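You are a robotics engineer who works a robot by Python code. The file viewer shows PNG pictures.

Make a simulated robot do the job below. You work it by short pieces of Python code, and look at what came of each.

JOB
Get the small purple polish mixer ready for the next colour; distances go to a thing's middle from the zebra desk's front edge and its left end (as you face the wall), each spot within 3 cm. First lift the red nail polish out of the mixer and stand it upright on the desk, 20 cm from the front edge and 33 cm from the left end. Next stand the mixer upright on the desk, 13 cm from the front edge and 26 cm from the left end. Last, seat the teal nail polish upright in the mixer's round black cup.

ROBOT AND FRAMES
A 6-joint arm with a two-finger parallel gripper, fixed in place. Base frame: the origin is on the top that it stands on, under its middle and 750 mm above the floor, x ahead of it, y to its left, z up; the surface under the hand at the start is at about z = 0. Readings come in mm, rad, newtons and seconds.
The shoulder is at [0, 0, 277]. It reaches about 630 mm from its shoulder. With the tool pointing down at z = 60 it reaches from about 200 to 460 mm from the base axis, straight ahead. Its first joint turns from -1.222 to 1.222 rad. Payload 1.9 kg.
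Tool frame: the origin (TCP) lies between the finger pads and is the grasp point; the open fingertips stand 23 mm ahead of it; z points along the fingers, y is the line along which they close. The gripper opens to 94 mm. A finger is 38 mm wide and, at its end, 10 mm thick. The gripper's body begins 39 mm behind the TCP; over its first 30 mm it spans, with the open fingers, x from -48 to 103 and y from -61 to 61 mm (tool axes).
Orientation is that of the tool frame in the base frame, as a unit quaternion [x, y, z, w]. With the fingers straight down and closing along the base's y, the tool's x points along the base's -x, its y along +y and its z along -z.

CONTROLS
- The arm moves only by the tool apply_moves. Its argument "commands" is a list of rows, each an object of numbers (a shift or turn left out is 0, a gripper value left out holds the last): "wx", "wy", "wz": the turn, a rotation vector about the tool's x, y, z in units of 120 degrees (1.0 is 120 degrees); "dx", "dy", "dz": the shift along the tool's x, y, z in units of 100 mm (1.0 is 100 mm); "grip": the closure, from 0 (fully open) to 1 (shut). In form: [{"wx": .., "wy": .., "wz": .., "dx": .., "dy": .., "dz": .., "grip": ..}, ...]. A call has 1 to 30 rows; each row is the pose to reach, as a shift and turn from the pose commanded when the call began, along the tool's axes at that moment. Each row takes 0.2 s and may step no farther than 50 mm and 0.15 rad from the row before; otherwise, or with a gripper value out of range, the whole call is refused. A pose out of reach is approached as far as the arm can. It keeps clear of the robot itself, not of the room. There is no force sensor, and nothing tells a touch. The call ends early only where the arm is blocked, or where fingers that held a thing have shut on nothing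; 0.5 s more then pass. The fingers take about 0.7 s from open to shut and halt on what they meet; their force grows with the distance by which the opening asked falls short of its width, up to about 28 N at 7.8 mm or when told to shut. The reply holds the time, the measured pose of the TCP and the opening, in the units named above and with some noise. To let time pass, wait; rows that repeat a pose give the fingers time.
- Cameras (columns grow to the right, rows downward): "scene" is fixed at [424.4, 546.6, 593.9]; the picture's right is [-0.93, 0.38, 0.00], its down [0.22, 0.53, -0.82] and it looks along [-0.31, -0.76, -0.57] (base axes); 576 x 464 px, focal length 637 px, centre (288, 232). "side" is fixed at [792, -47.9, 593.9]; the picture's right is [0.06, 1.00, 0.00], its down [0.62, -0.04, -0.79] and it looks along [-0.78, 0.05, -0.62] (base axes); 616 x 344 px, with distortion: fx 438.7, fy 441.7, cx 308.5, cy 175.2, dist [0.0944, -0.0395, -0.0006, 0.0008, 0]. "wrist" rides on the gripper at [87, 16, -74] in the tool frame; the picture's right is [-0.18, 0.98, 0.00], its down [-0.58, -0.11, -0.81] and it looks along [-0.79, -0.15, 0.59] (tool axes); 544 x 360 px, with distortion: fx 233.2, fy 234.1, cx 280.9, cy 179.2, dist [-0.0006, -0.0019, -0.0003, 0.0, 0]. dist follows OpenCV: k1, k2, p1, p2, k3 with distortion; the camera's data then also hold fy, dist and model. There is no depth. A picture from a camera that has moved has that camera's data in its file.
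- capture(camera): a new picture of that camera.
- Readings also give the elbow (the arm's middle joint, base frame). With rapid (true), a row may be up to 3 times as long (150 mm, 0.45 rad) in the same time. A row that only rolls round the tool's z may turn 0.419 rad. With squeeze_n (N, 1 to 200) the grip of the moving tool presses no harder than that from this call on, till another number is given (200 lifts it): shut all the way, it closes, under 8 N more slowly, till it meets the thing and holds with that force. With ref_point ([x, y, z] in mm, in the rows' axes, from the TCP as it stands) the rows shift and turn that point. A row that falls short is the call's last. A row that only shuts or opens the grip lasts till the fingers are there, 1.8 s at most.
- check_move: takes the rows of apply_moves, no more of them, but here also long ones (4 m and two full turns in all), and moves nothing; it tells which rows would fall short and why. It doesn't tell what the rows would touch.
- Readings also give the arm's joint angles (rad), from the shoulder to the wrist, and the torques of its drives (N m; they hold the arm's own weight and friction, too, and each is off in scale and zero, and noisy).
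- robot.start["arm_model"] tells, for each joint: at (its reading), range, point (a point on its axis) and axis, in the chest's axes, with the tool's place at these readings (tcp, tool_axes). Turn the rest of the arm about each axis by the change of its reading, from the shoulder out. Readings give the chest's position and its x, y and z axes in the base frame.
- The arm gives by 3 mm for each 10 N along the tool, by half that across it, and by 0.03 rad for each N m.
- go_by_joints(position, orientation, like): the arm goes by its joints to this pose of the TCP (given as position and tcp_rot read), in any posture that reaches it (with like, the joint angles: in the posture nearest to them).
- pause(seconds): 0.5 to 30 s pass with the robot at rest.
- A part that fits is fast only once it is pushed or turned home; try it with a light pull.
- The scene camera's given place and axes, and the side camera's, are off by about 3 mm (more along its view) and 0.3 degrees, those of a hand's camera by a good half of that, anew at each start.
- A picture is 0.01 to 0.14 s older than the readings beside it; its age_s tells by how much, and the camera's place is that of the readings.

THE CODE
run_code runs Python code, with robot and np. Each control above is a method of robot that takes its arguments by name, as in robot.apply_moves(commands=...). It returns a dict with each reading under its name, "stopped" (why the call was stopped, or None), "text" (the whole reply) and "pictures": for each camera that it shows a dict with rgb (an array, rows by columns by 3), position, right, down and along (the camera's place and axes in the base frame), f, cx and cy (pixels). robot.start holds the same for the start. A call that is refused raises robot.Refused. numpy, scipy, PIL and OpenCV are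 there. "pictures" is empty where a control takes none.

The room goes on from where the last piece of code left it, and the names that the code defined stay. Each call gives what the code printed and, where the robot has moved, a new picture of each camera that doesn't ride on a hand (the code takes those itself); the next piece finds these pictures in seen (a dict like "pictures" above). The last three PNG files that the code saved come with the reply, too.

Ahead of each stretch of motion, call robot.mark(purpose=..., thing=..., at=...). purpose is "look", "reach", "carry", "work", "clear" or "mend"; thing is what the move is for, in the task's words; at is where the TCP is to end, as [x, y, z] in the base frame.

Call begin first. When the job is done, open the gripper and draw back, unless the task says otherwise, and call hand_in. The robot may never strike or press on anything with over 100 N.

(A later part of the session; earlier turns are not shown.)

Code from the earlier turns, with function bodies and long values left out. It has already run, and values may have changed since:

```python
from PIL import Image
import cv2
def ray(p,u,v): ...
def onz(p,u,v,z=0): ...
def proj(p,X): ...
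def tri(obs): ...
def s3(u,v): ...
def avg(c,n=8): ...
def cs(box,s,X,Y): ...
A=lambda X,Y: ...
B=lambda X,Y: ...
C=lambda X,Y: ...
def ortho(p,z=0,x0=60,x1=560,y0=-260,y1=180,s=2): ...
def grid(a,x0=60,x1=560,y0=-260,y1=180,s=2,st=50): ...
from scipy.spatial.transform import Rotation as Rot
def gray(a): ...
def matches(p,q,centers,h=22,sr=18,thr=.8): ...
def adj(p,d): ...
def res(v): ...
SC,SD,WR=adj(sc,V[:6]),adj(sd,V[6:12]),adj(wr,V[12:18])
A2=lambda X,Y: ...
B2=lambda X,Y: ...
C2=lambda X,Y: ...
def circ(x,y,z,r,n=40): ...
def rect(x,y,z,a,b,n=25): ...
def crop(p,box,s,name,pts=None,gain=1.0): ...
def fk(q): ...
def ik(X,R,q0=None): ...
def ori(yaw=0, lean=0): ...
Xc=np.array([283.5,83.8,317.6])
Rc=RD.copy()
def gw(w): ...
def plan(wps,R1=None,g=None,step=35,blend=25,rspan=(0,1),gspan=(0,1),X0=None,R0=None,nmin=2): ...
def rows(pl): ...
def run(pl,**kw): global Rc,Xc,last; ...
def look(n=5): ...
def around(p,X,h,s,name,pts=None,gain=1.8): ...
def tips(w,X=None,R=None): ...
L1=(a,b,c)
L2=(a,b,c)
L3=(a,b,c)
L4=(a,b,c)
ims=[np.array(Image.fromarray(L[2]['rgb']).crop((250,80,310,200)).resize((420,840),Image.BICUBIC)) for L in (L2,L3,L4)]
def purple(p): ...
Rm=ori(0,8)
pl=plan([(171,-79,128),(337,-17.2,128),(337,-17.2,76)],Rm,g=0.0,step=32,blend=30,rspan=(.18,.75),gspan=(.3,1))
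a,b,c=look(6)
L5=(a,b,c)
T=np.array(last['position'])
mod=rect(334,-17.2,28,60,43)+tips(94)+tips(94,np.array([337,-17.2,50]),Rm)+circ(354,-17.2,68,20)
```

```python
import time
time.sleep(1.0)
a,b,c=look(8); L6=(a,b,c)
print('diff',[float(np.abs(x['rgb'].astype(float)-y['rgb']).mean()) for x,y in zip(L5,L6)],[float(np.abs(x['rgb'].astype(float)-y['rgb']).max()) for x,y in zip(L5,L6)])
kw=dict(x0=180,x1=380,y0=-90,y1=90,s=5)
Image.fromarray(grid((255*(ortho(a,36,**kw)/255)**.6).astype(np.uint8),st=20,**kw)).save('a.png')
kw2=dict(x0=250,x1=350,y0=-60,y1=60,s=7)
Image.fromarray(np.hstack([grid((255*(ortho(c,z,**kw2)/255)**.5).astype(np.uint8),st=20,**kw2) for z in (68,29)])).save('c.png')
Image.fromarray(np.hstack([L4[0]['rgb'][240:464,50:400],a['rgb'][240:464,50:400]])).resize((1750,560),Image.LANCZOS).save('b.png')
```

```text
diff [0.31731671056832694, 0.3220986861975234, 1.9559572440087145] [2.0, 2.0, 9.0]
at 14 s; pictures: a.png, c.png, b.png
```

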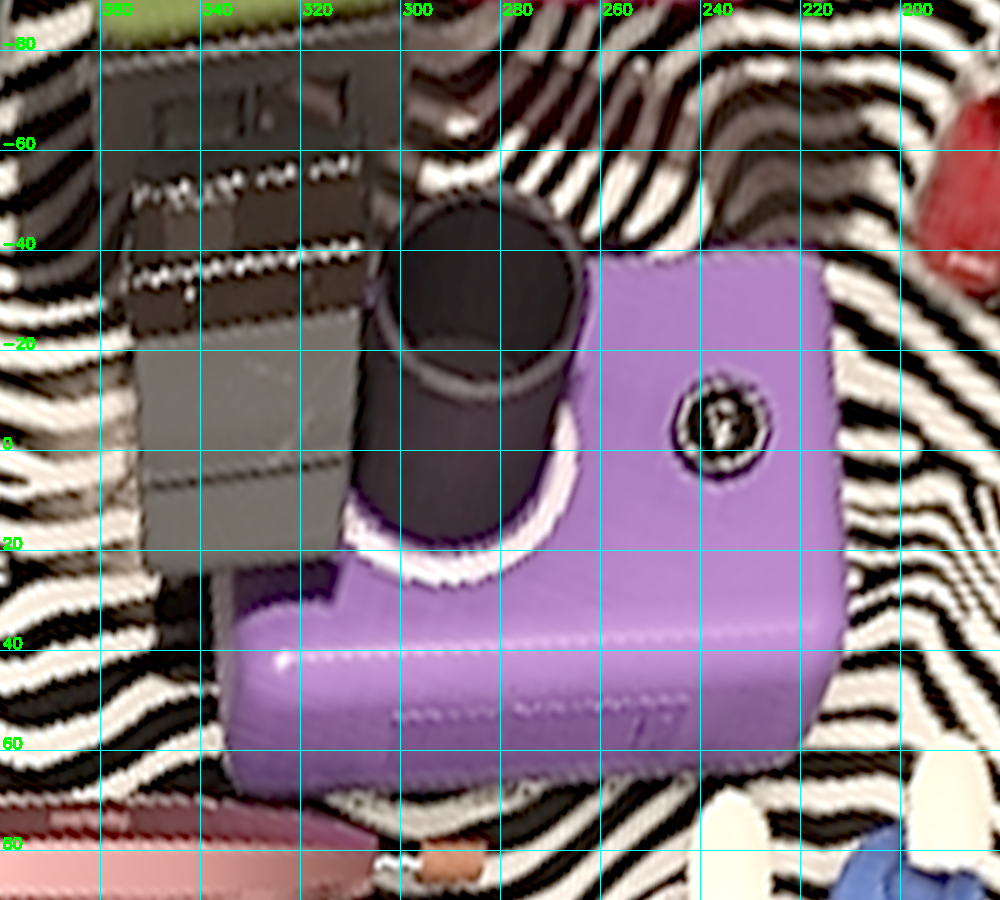

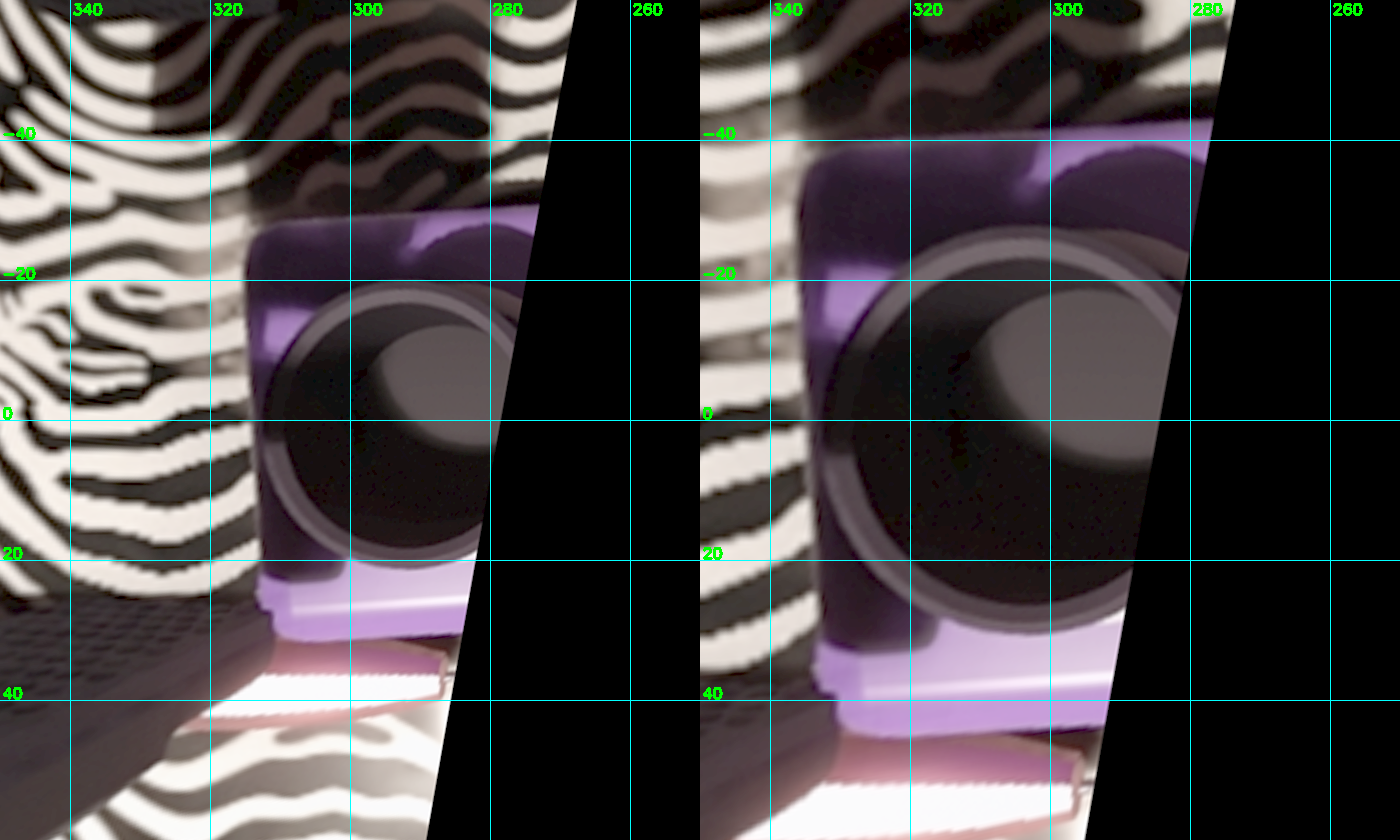

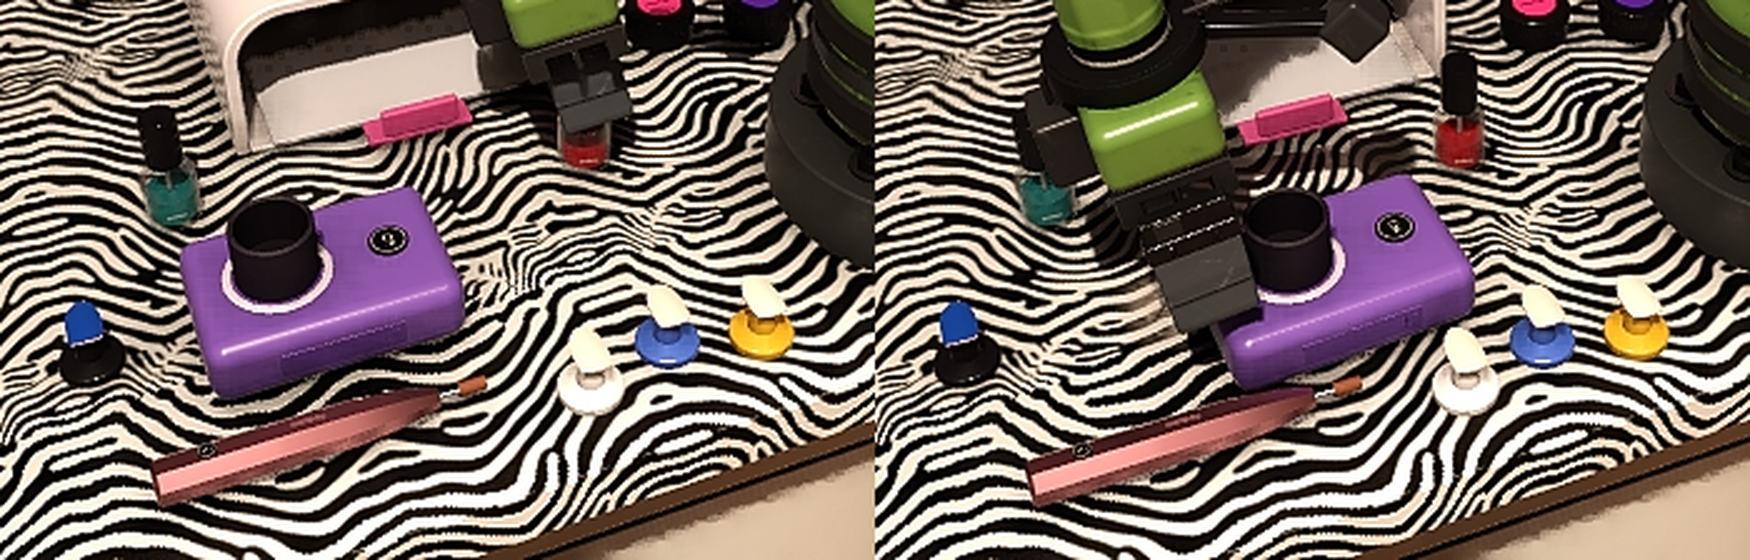

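```python
print('bit centre',tri([A2(1192,993),B2(1060,245)]))
print('bit tip',tri([A2(1236,982),B2(1058,220)]))
print('drill nose',tri([A2(1085,1027),B2(1068,298)]))
print('white nail',tri([(SC,*s3(858,1140)),(SD,*s3(1070,683))]),'base',tri([(SC,*s3(860,1185)),(SD,*s3(1070,707))]))
print('blue nail',tri([(SC,*s3(951,1087)),(SD,*s3(1040,631))]),'base',tri([(SC,*s3(951,1131)),(SD,*s3(1040,657))]))
print('yellow nail',tri([(SC,*s3(1066,1077)),(SD,*s3(1048,584))]))
a,b,c=L6
def mixer(x,y,yaw,z=0):
    R=Rot.from_euler('z',yaw,degrees=True)
    return list(R.apply(rect(0,0,29,61,43)+circ(20,0,68,20)+circ(20,0,36,26.5)+circ(-34.8,0,38,9.5,16))+[x,y,z])
Rm=ori(4,8)
mod=mixer(271.3,-0.9,4)+tips(94,np.array([272,-0.9,42]),Rm)
around(a,[270,0,30],70,8,'a.png',mod,2);crop(c,(60,0,500,240),3,'c.png',mod,1.8)
print(np.array(tips(94,np.array([272,-0.9,42]),Rm)))
```

```text
bit centre (array([283.5,  60.3,  10.1]), [0.1, 0.1])
bit tip (array([276.9,  60.9,  10.4]), [0.1, 0.1])
drill nose (array([299.3,  60.1,  10.3]), [0.7, 0.7])
white nail (array([230.7,  74.5,  24.8]), [1.1, 1.1]) base (array([230.1,  76.6,   2.4]), [0.1, 0.1])
blue nail (array([185.6,  62.6,  25.4]), [0.4, 0.4]) base (array([185.3,  64.1,   2. ]), [0.1, 0.1])
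yellow nail (array([140.1,  74.1,  24.4]), [0.3, 0.3])
[[290.85 -46.7   16.58]
 [291.55 -56.67  16.58]
 [284.3   47.07  16.58]
 [283.6   57.05  16.58]
 [253.32 -49.32  21.87]
 [254.01 -59.3   21.87]
 [246.76  44.45  21.87]
 [246.06  54.43  21.87]]
at 14 s; pictures: a.png, c.png
```

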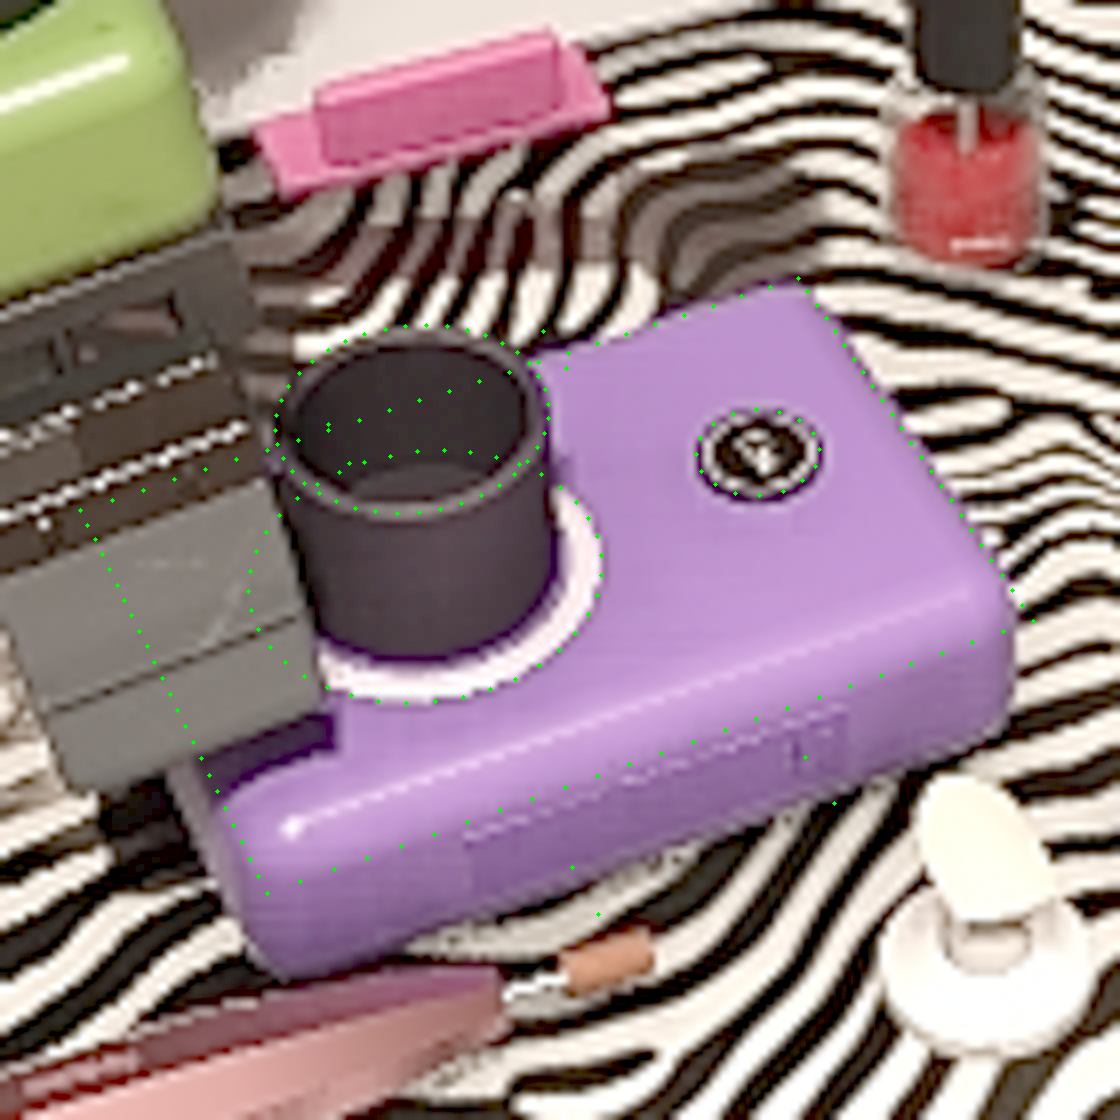

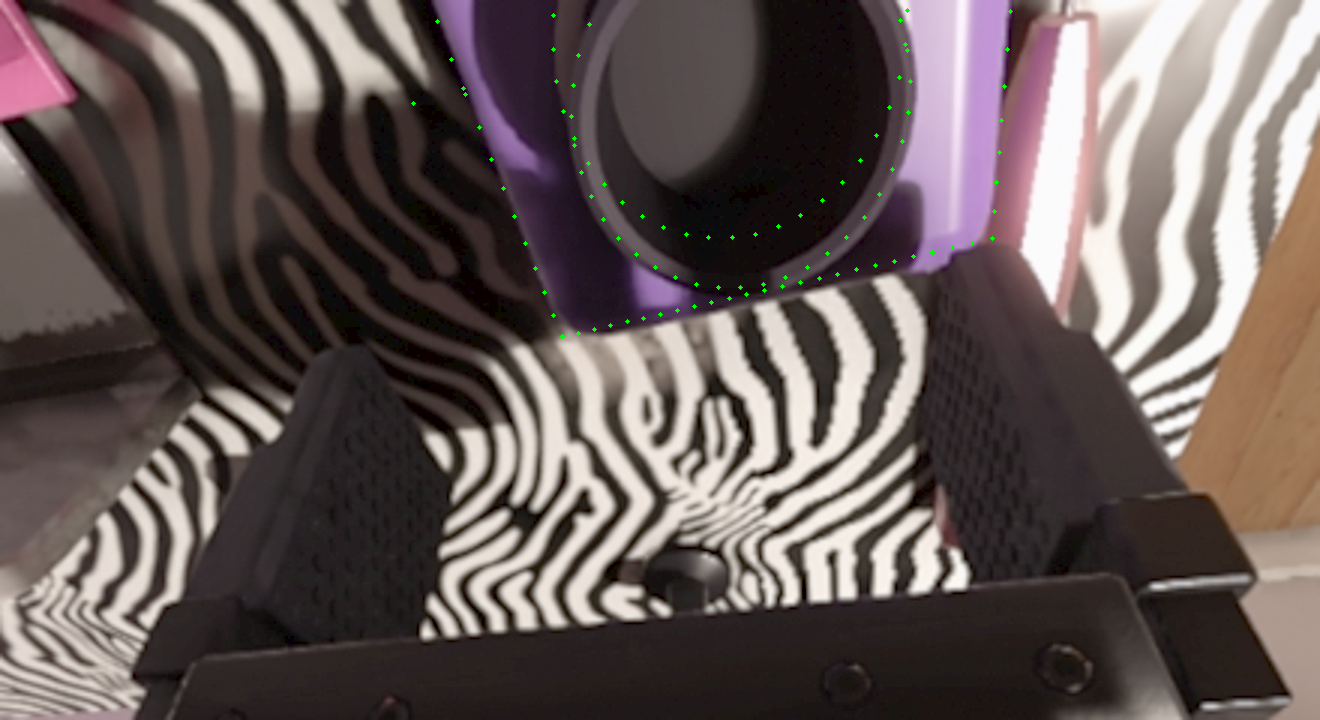

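```python
Rm=ori(3.8,8)
robot.mark(purpose='reach',thing='purple polish mixer',at=[273.5,-0.8,41.5])
pl=plan([(273.5,-0.8,80),(273.5,-0.8,68)],Rm,step=22,blend=12,rspan=(0,.8))
run(pl)
a,b,c=look(6); L7=(a,b,c)
T=np.array(last['position'])
mod=mixer(271.3,-0.9,3.8)+tips(94)
around(a,T-[0,0,30],70,7,'a.png',mod,2);around(b,T-[0,0,30],55,9,'b.png',mod,2);crop(c,(60,0,500,240),3,'c.png',mod,1.8)
```

```text
stopped None cmd [273.5  -0.8  68. ] meas [272.8, 0.9, 69.4] roterr deg [ 0.02 -0.08 -0.24] w 94.0 
 q [-0.005, 0.885, 0.0, 1.967, -0.145, 0.496, -0.164] tau [-0.5, -4.99, -0.03, -0.85, 0.08, 0.06, 0.02]
at 15 s; pictures: scene, side, a.png, b.png, c.png
```

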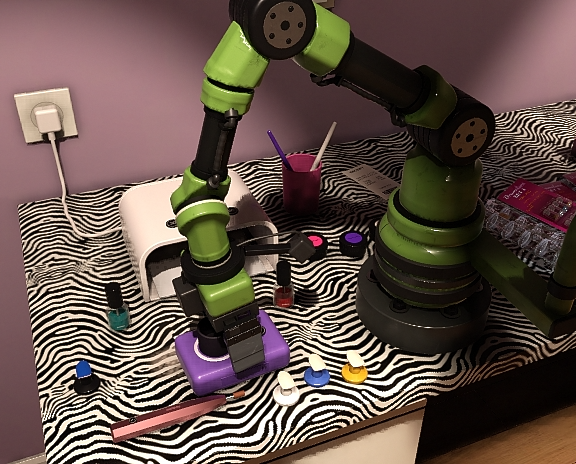

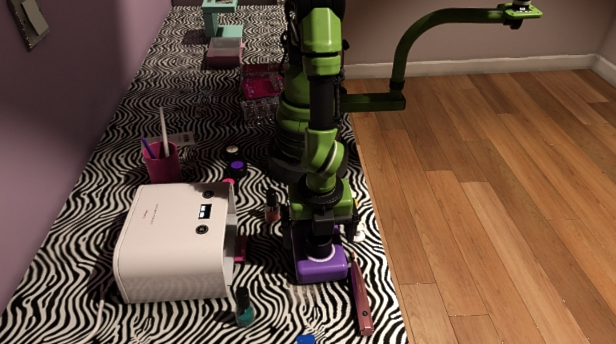

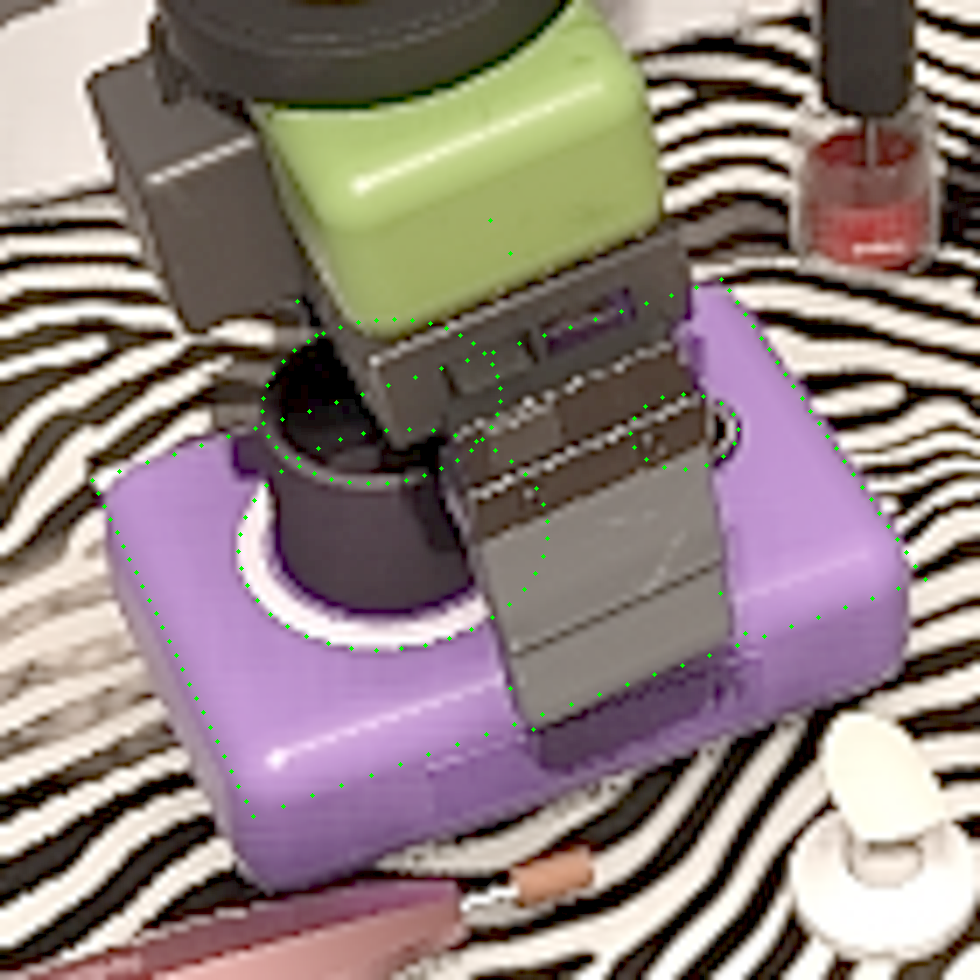

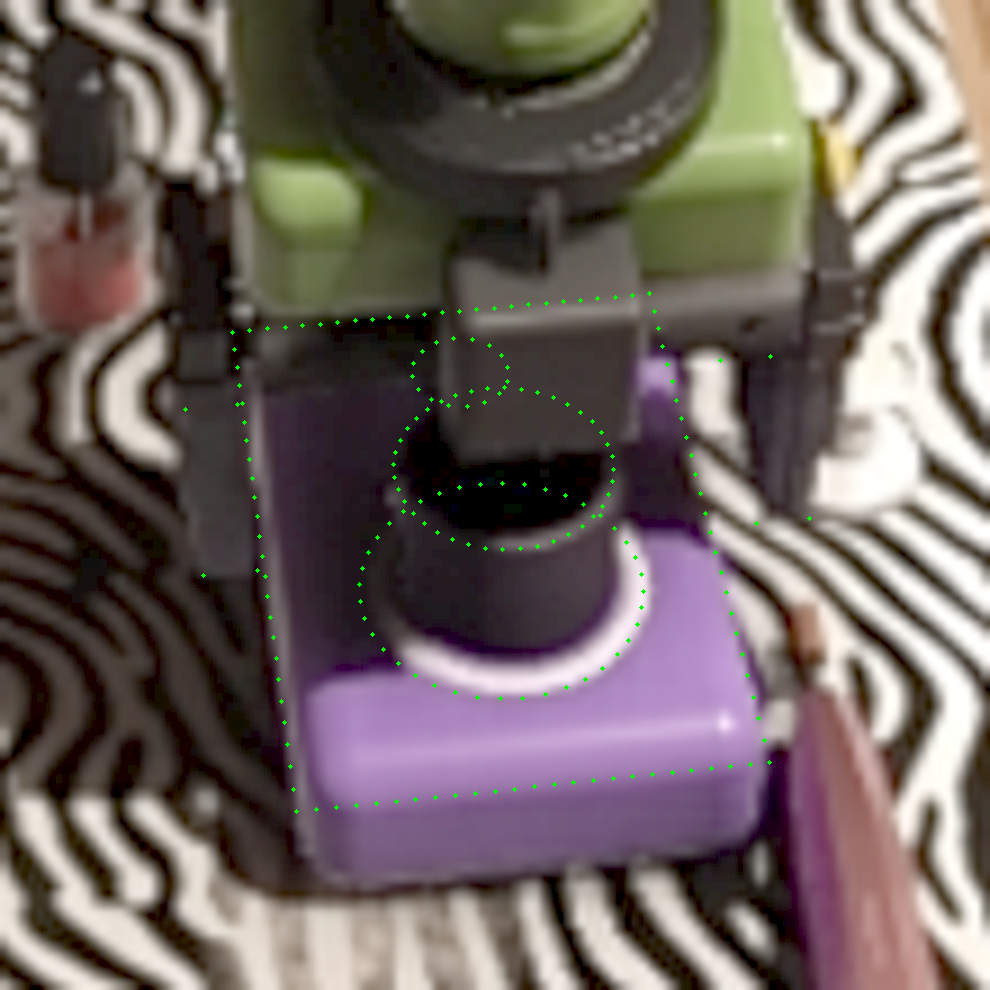

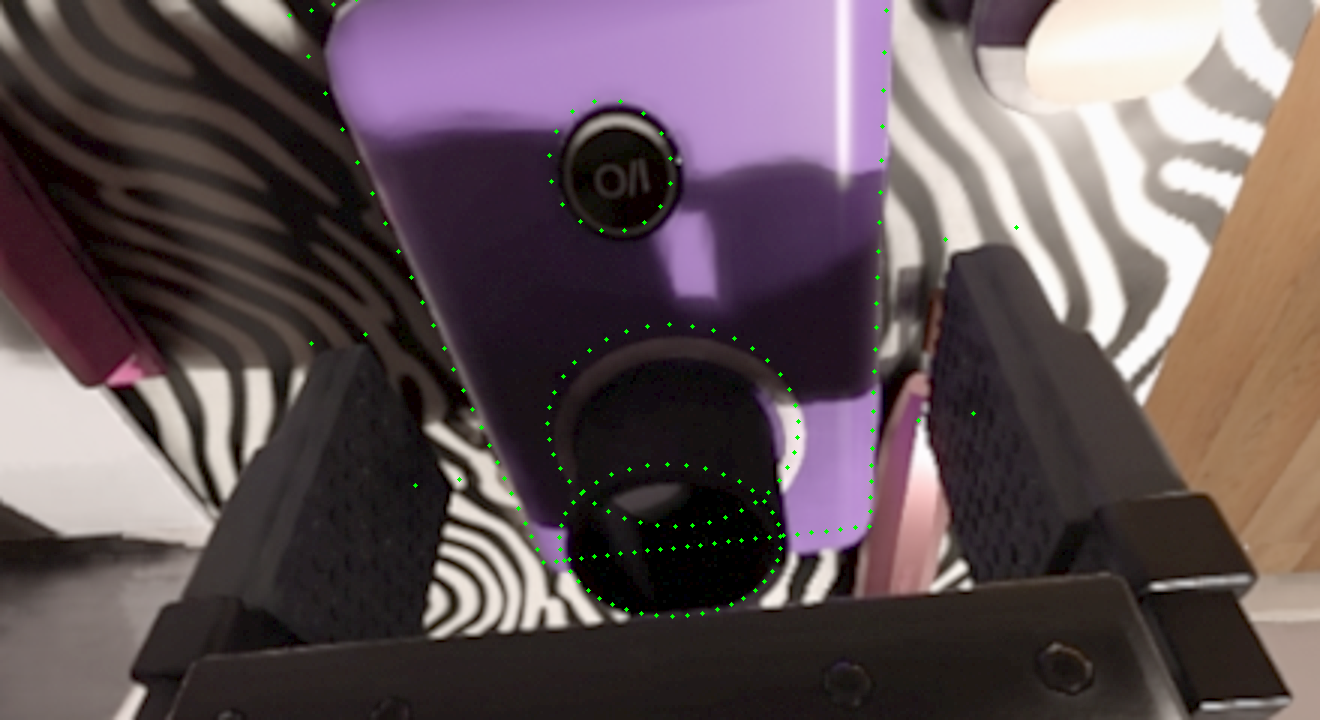

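```python
pl=plan([(274,-1.0,40.5)],step=11)
run(pl)
if last['stopped'] is None and last['position'][2]<43.5:
    run([(Xc,Rc,1.0)],squeeze_n=200)
Gm=dict(last)
a,b,c=look(6); L8=(a,b,c)
T=np.array(last['position'])
mod=mixer(271.5,-0.5,3.8)+tips(last['gripper_width'])
around(a,T-[0,0,10],70,7,'a.png',mod,2);around(b,T-[0,0,10],55,9,'b.png',mod,2);crop(c,(60,0,500,240),3,'c.png',mod,1.8)
```

```text
stopped None cmd [274.   -1.   40.5] meas [275.6, -0.9, 41.0] roterr deg [ 0.02 -0.08 -0.24] w 94.0 
 q [-0.002, 0.988, 0.0, 1.925, -0.131, 0.424, -0.145] tau [-0.34, -5.09, -0.05, -0.85, 0.05, 0.06, 0.04]
stopped None cmd [274.   -1.   40.5] meas [275.2, -0.9, 40.7] roterr deg [-0.18 -0.09  0.12] w 84.8 
 q [-0.003, 0.988, 0.0, 1.927, -0.134, 0.422, -0.141] tau [-0.37, -5.67, -0.01, -0.95, 0.03, -0.03, 0.12]
at 17 s; pictures: scene, side, a.png, b.png, c.png
```

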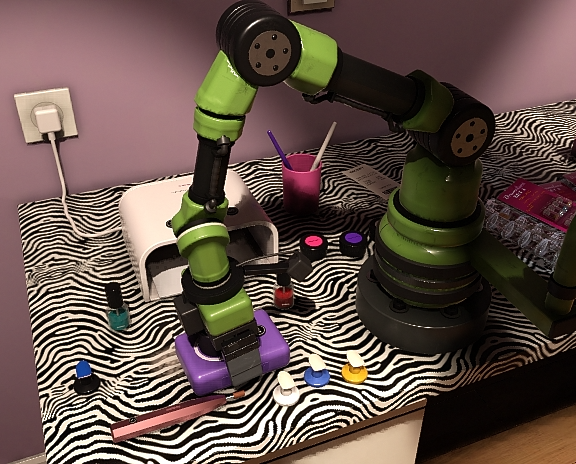

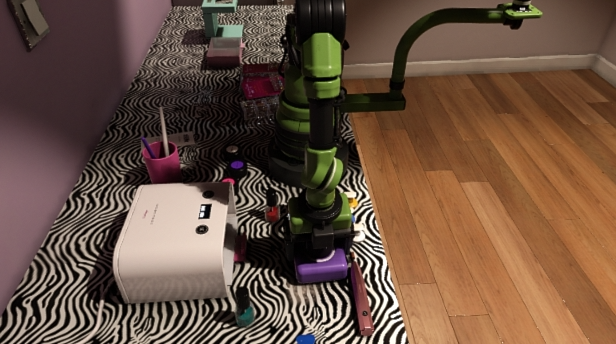

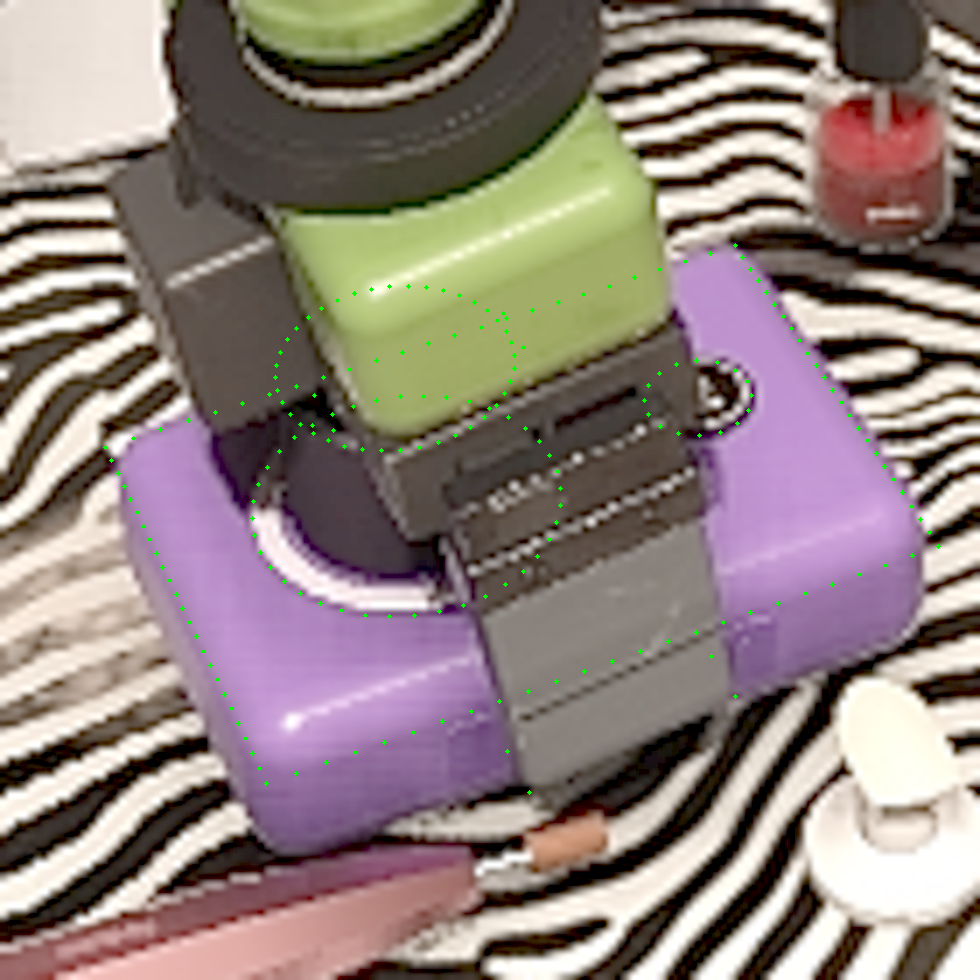

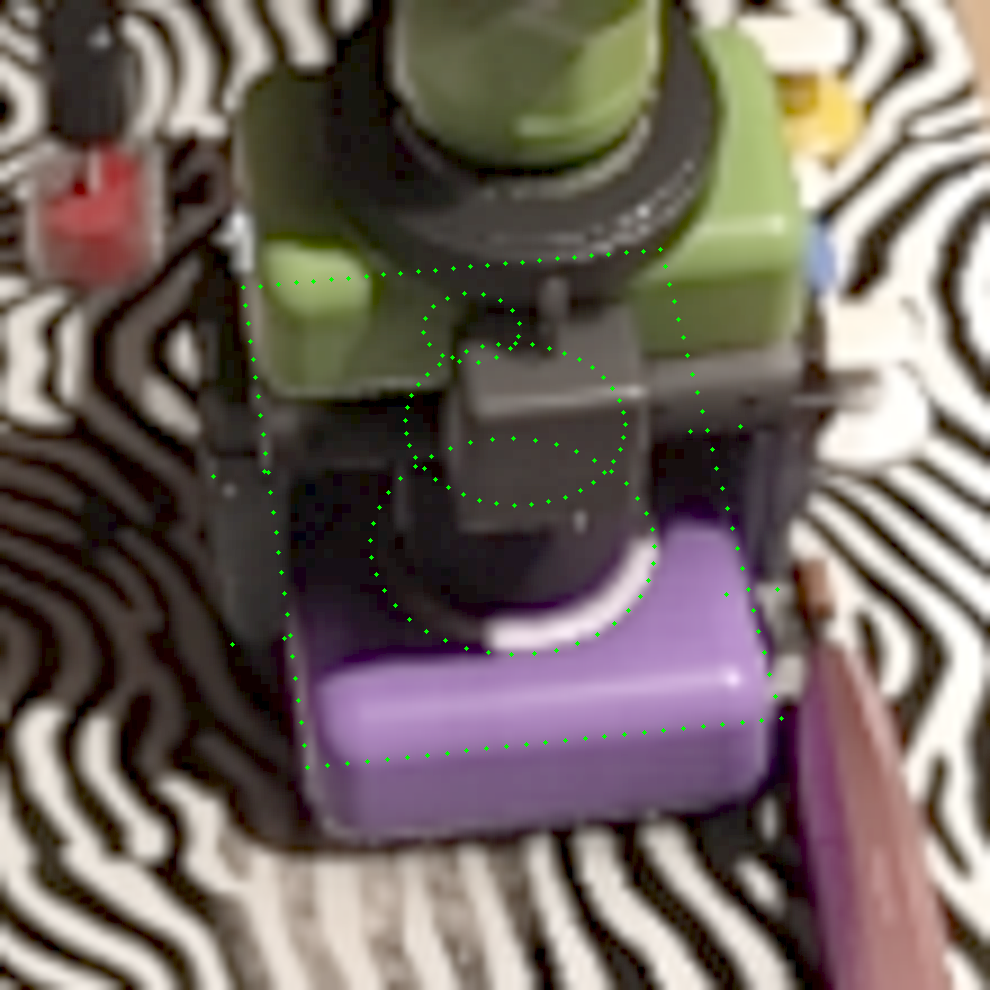

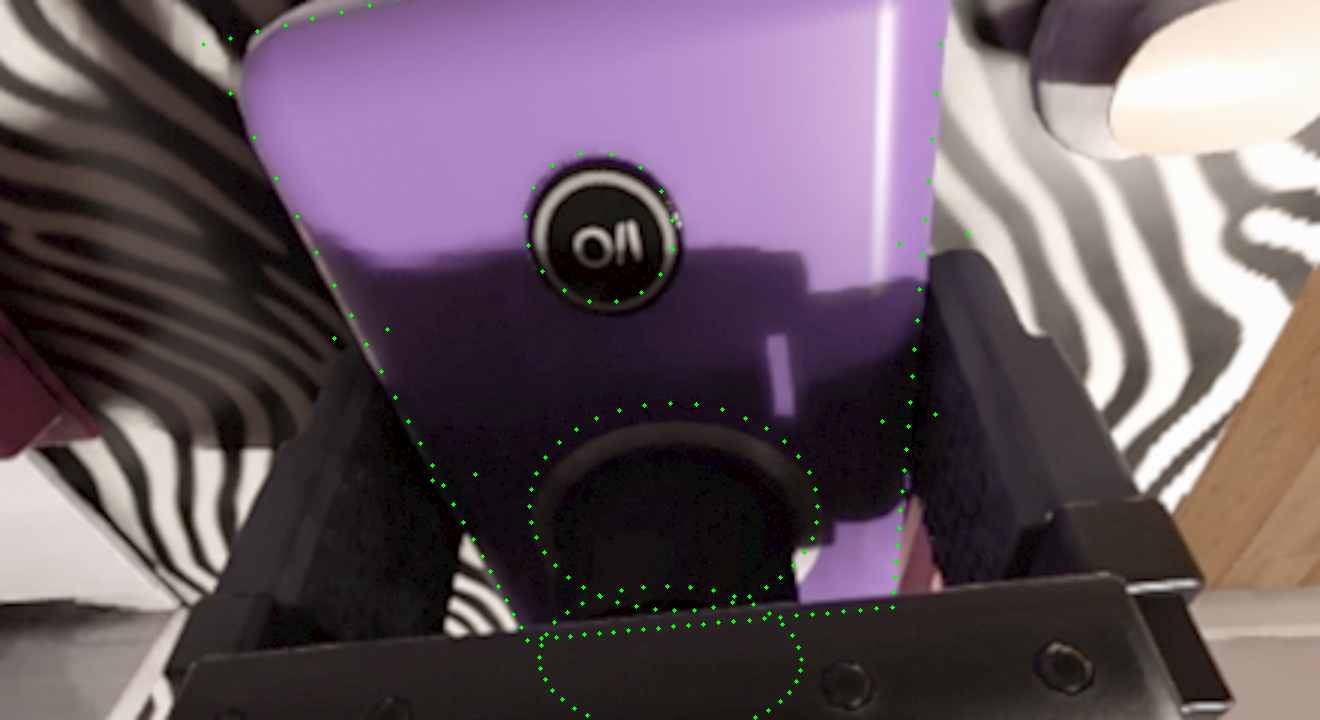

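```python
robot.mark(purpose='carry',thing='purple polish mixer',at=[243,-10.3,40.3])
Rm2=ori(0,8)
pl=plan([(274,-1.5,62),(243,-10.3,62),(243,-10.3,40.3)],Rm2,step=10,blend=13,rspan=(.2,.75))
print(len(pl))
run(pl)
a,b,c=look(6); L9=(a,b,c)
T=np.array(last['position'])
mod=mixer(240,-10,0)+tips(last['gripper_width'])
around(a,T-[0,0,10],70,7,'a.png',mod,2);around(b,T-[0,0,10],55,9,'b.png',mod,2);crop(c,(60,0,500,240),3,'c.png',mod,1.8)
```

```text
10
stopped None cmd [243.  -10.3  40.3] meas [243.7, -10.5, 42.3] roterr deg [-0.01 -0.09 -0.11] w 84.8 
 q [0.04, 0.953, 0.0, 2.096, -0.082, 0.267, -0.091] tau [-0.3, -5.41, -0.01, -0.61, 0.06, 0.14, 0.04]
at 20 s; pictures: scene, side, a.png, b.png, c.png
```

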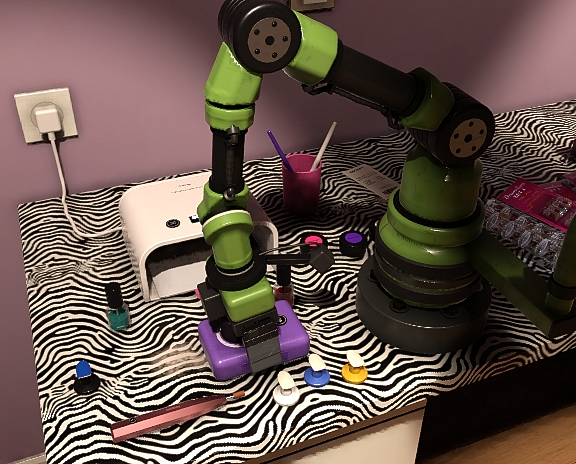

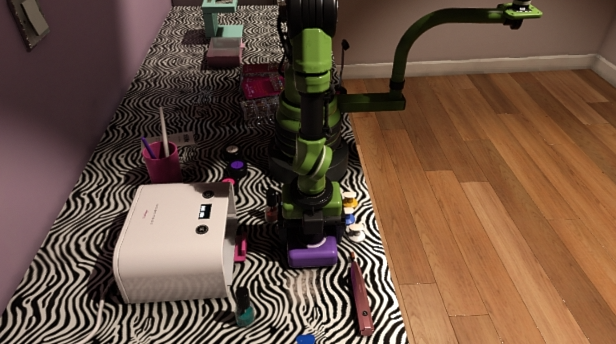

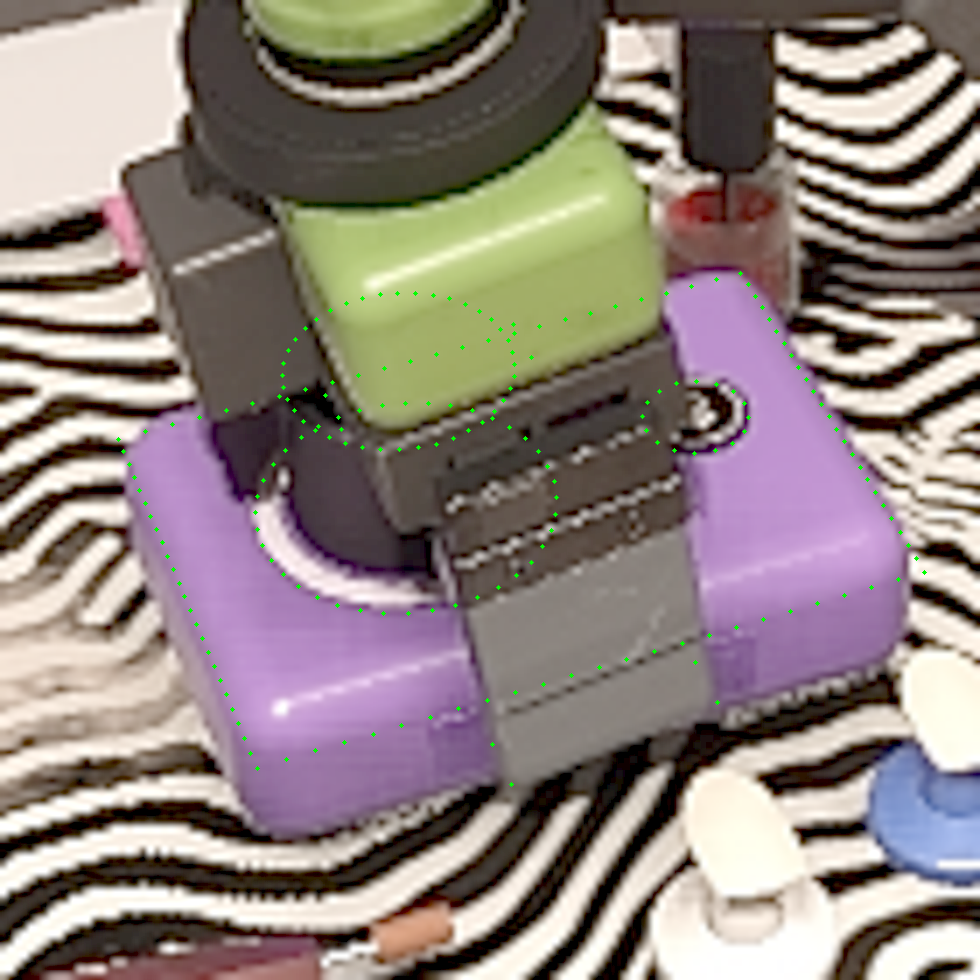

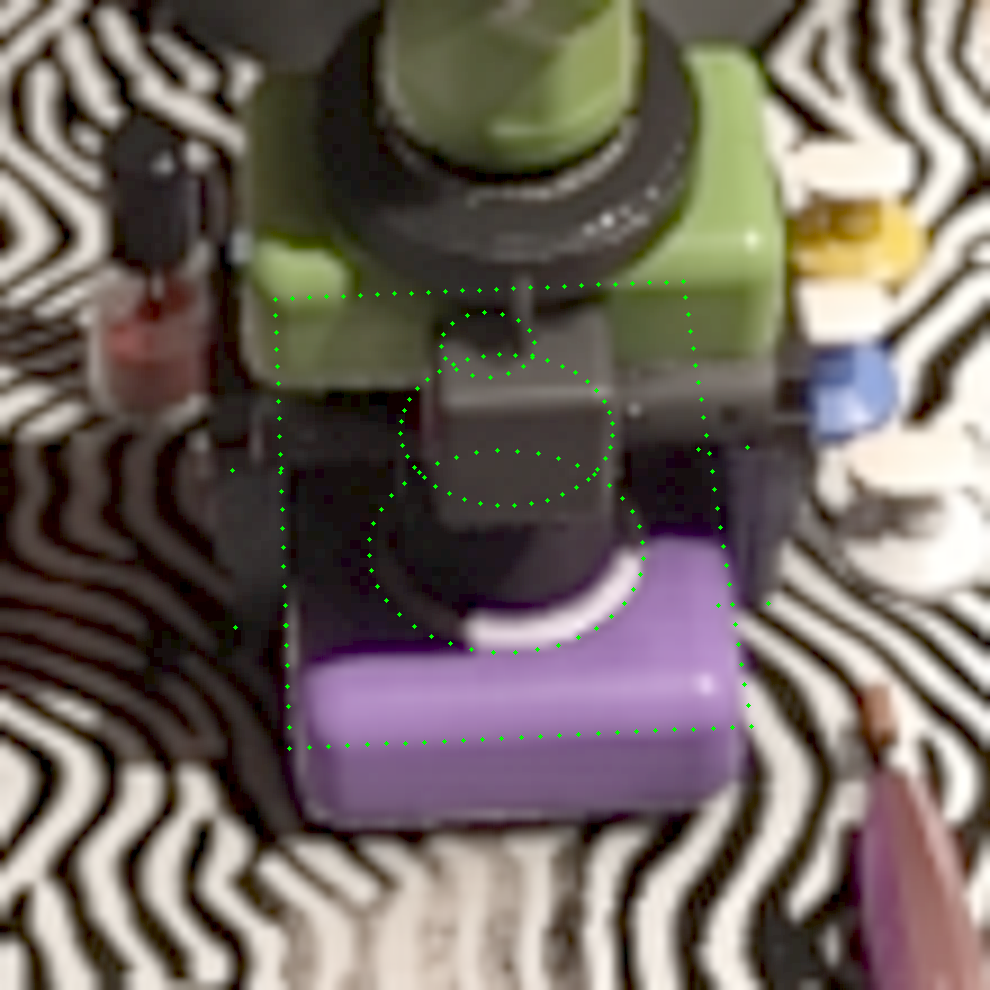

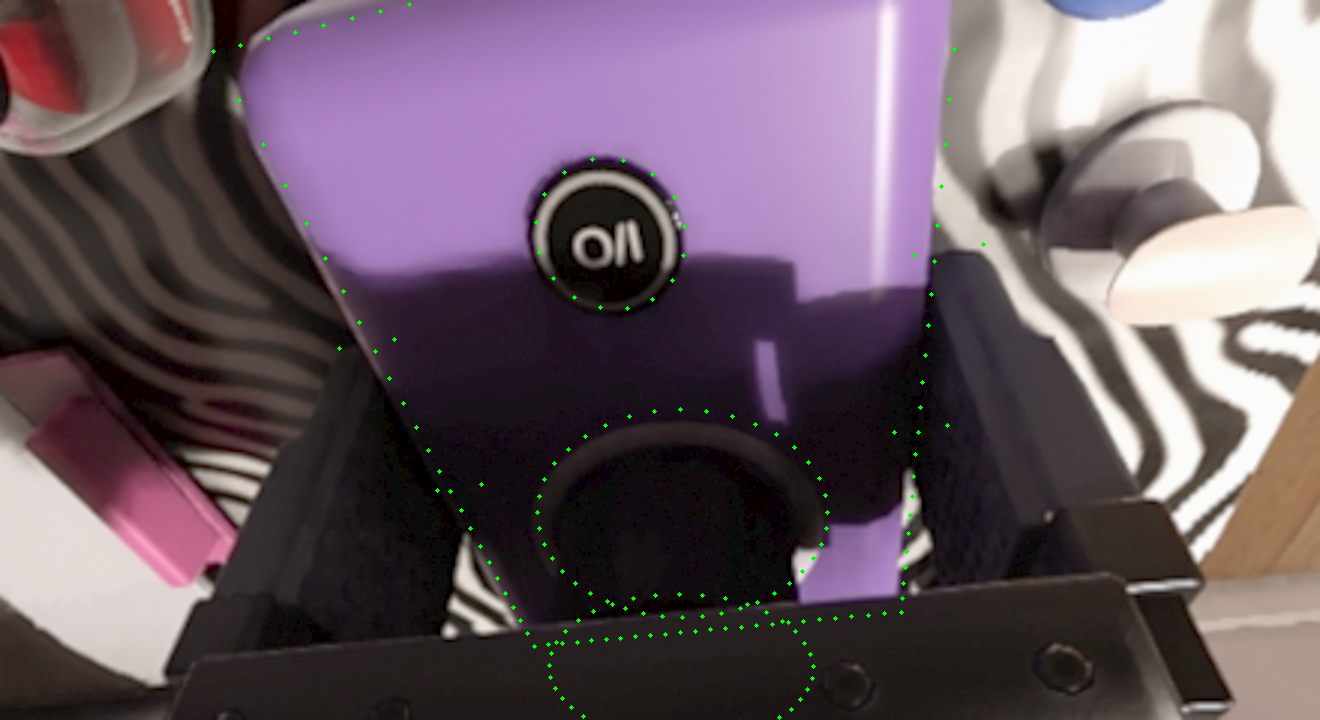

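```python
run([(np.array([243,-10.3,38.8]),Rc,None)])
robot.mark(purpose='clear',thing='purple polish mixer',at=[243,-10.3,38.8])
run([(Xc,Rc,0.0)])
assert last['gripper_width']>92
Rt=ori(0,5)
robot.mark(purpose='reach',thing='teal nail polish',at=[390,-119.6,62.5])
pl=plan([(243,-10.3,138),(390,-119.6,140),(390,-119.6,108)],Rt,g=gw(50),step=30,blend=32,rspan=(.25,.8),gspan=(.42,1))
print(len(pl))
run(pl)
a,b,c=look(6); L10=(a,b,c)
T=np.array(last['position'])
mod=mixer(240,-10,0)+tips(last['gripper_width'])+circ(390,-119.6,67,9,20)+circ(390,-119.6,37.5,9,20)+circ(390,-119.6,0,14.5,26)
crop(a,(80,230,330,390),5,'a.png',mod,2);crop(b,(210,180,380,344),6,'b.png',mod,2);crop(c,(120,0,440,220),4,'c.png',mod,1.8)
```

```text
stopped None cmd [243.  -10.3  38.8] meas [243.6, -10.5, 41.8] roterr deg [-0.12 -0.09 -0.11] w 84.8 
 q [0.038, 0.955, 0.0, 2.096, -0.087, 0.265, -0.084] tau [-0.38, -5.5, 0.05, -0.49, -0.08, -0.06, 0.06]
stopped None cmd [243.  -10.3  38.8] meas [243.9, -9.9, 39.2] roterr deg [-0.12 -0.2  -0.11] w 94.0 
 q [0.038, 0.962, 0.0, 2.094, -0.089, 0.257, -0.077] tau [-0.2, -4.84, 0.01, -0.64, 0.08, 0.14, -0.06]
15
stopped None cmd [ 390.  -119.6  108. ] meas [389.9, -120.5, 107.4] roterr deg [ 0.22  0.04 -0.12] w 49.9 
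 q [0.291, 1.117, 0.0, 1.052, -0.368, 1.244, -0.623] tau [-0.31, -7.29, 0.02, -1.97, 0.05, 0.03, 0.04]
at 24 s; pictures: scene, side, a.png, b.png, c.png
```

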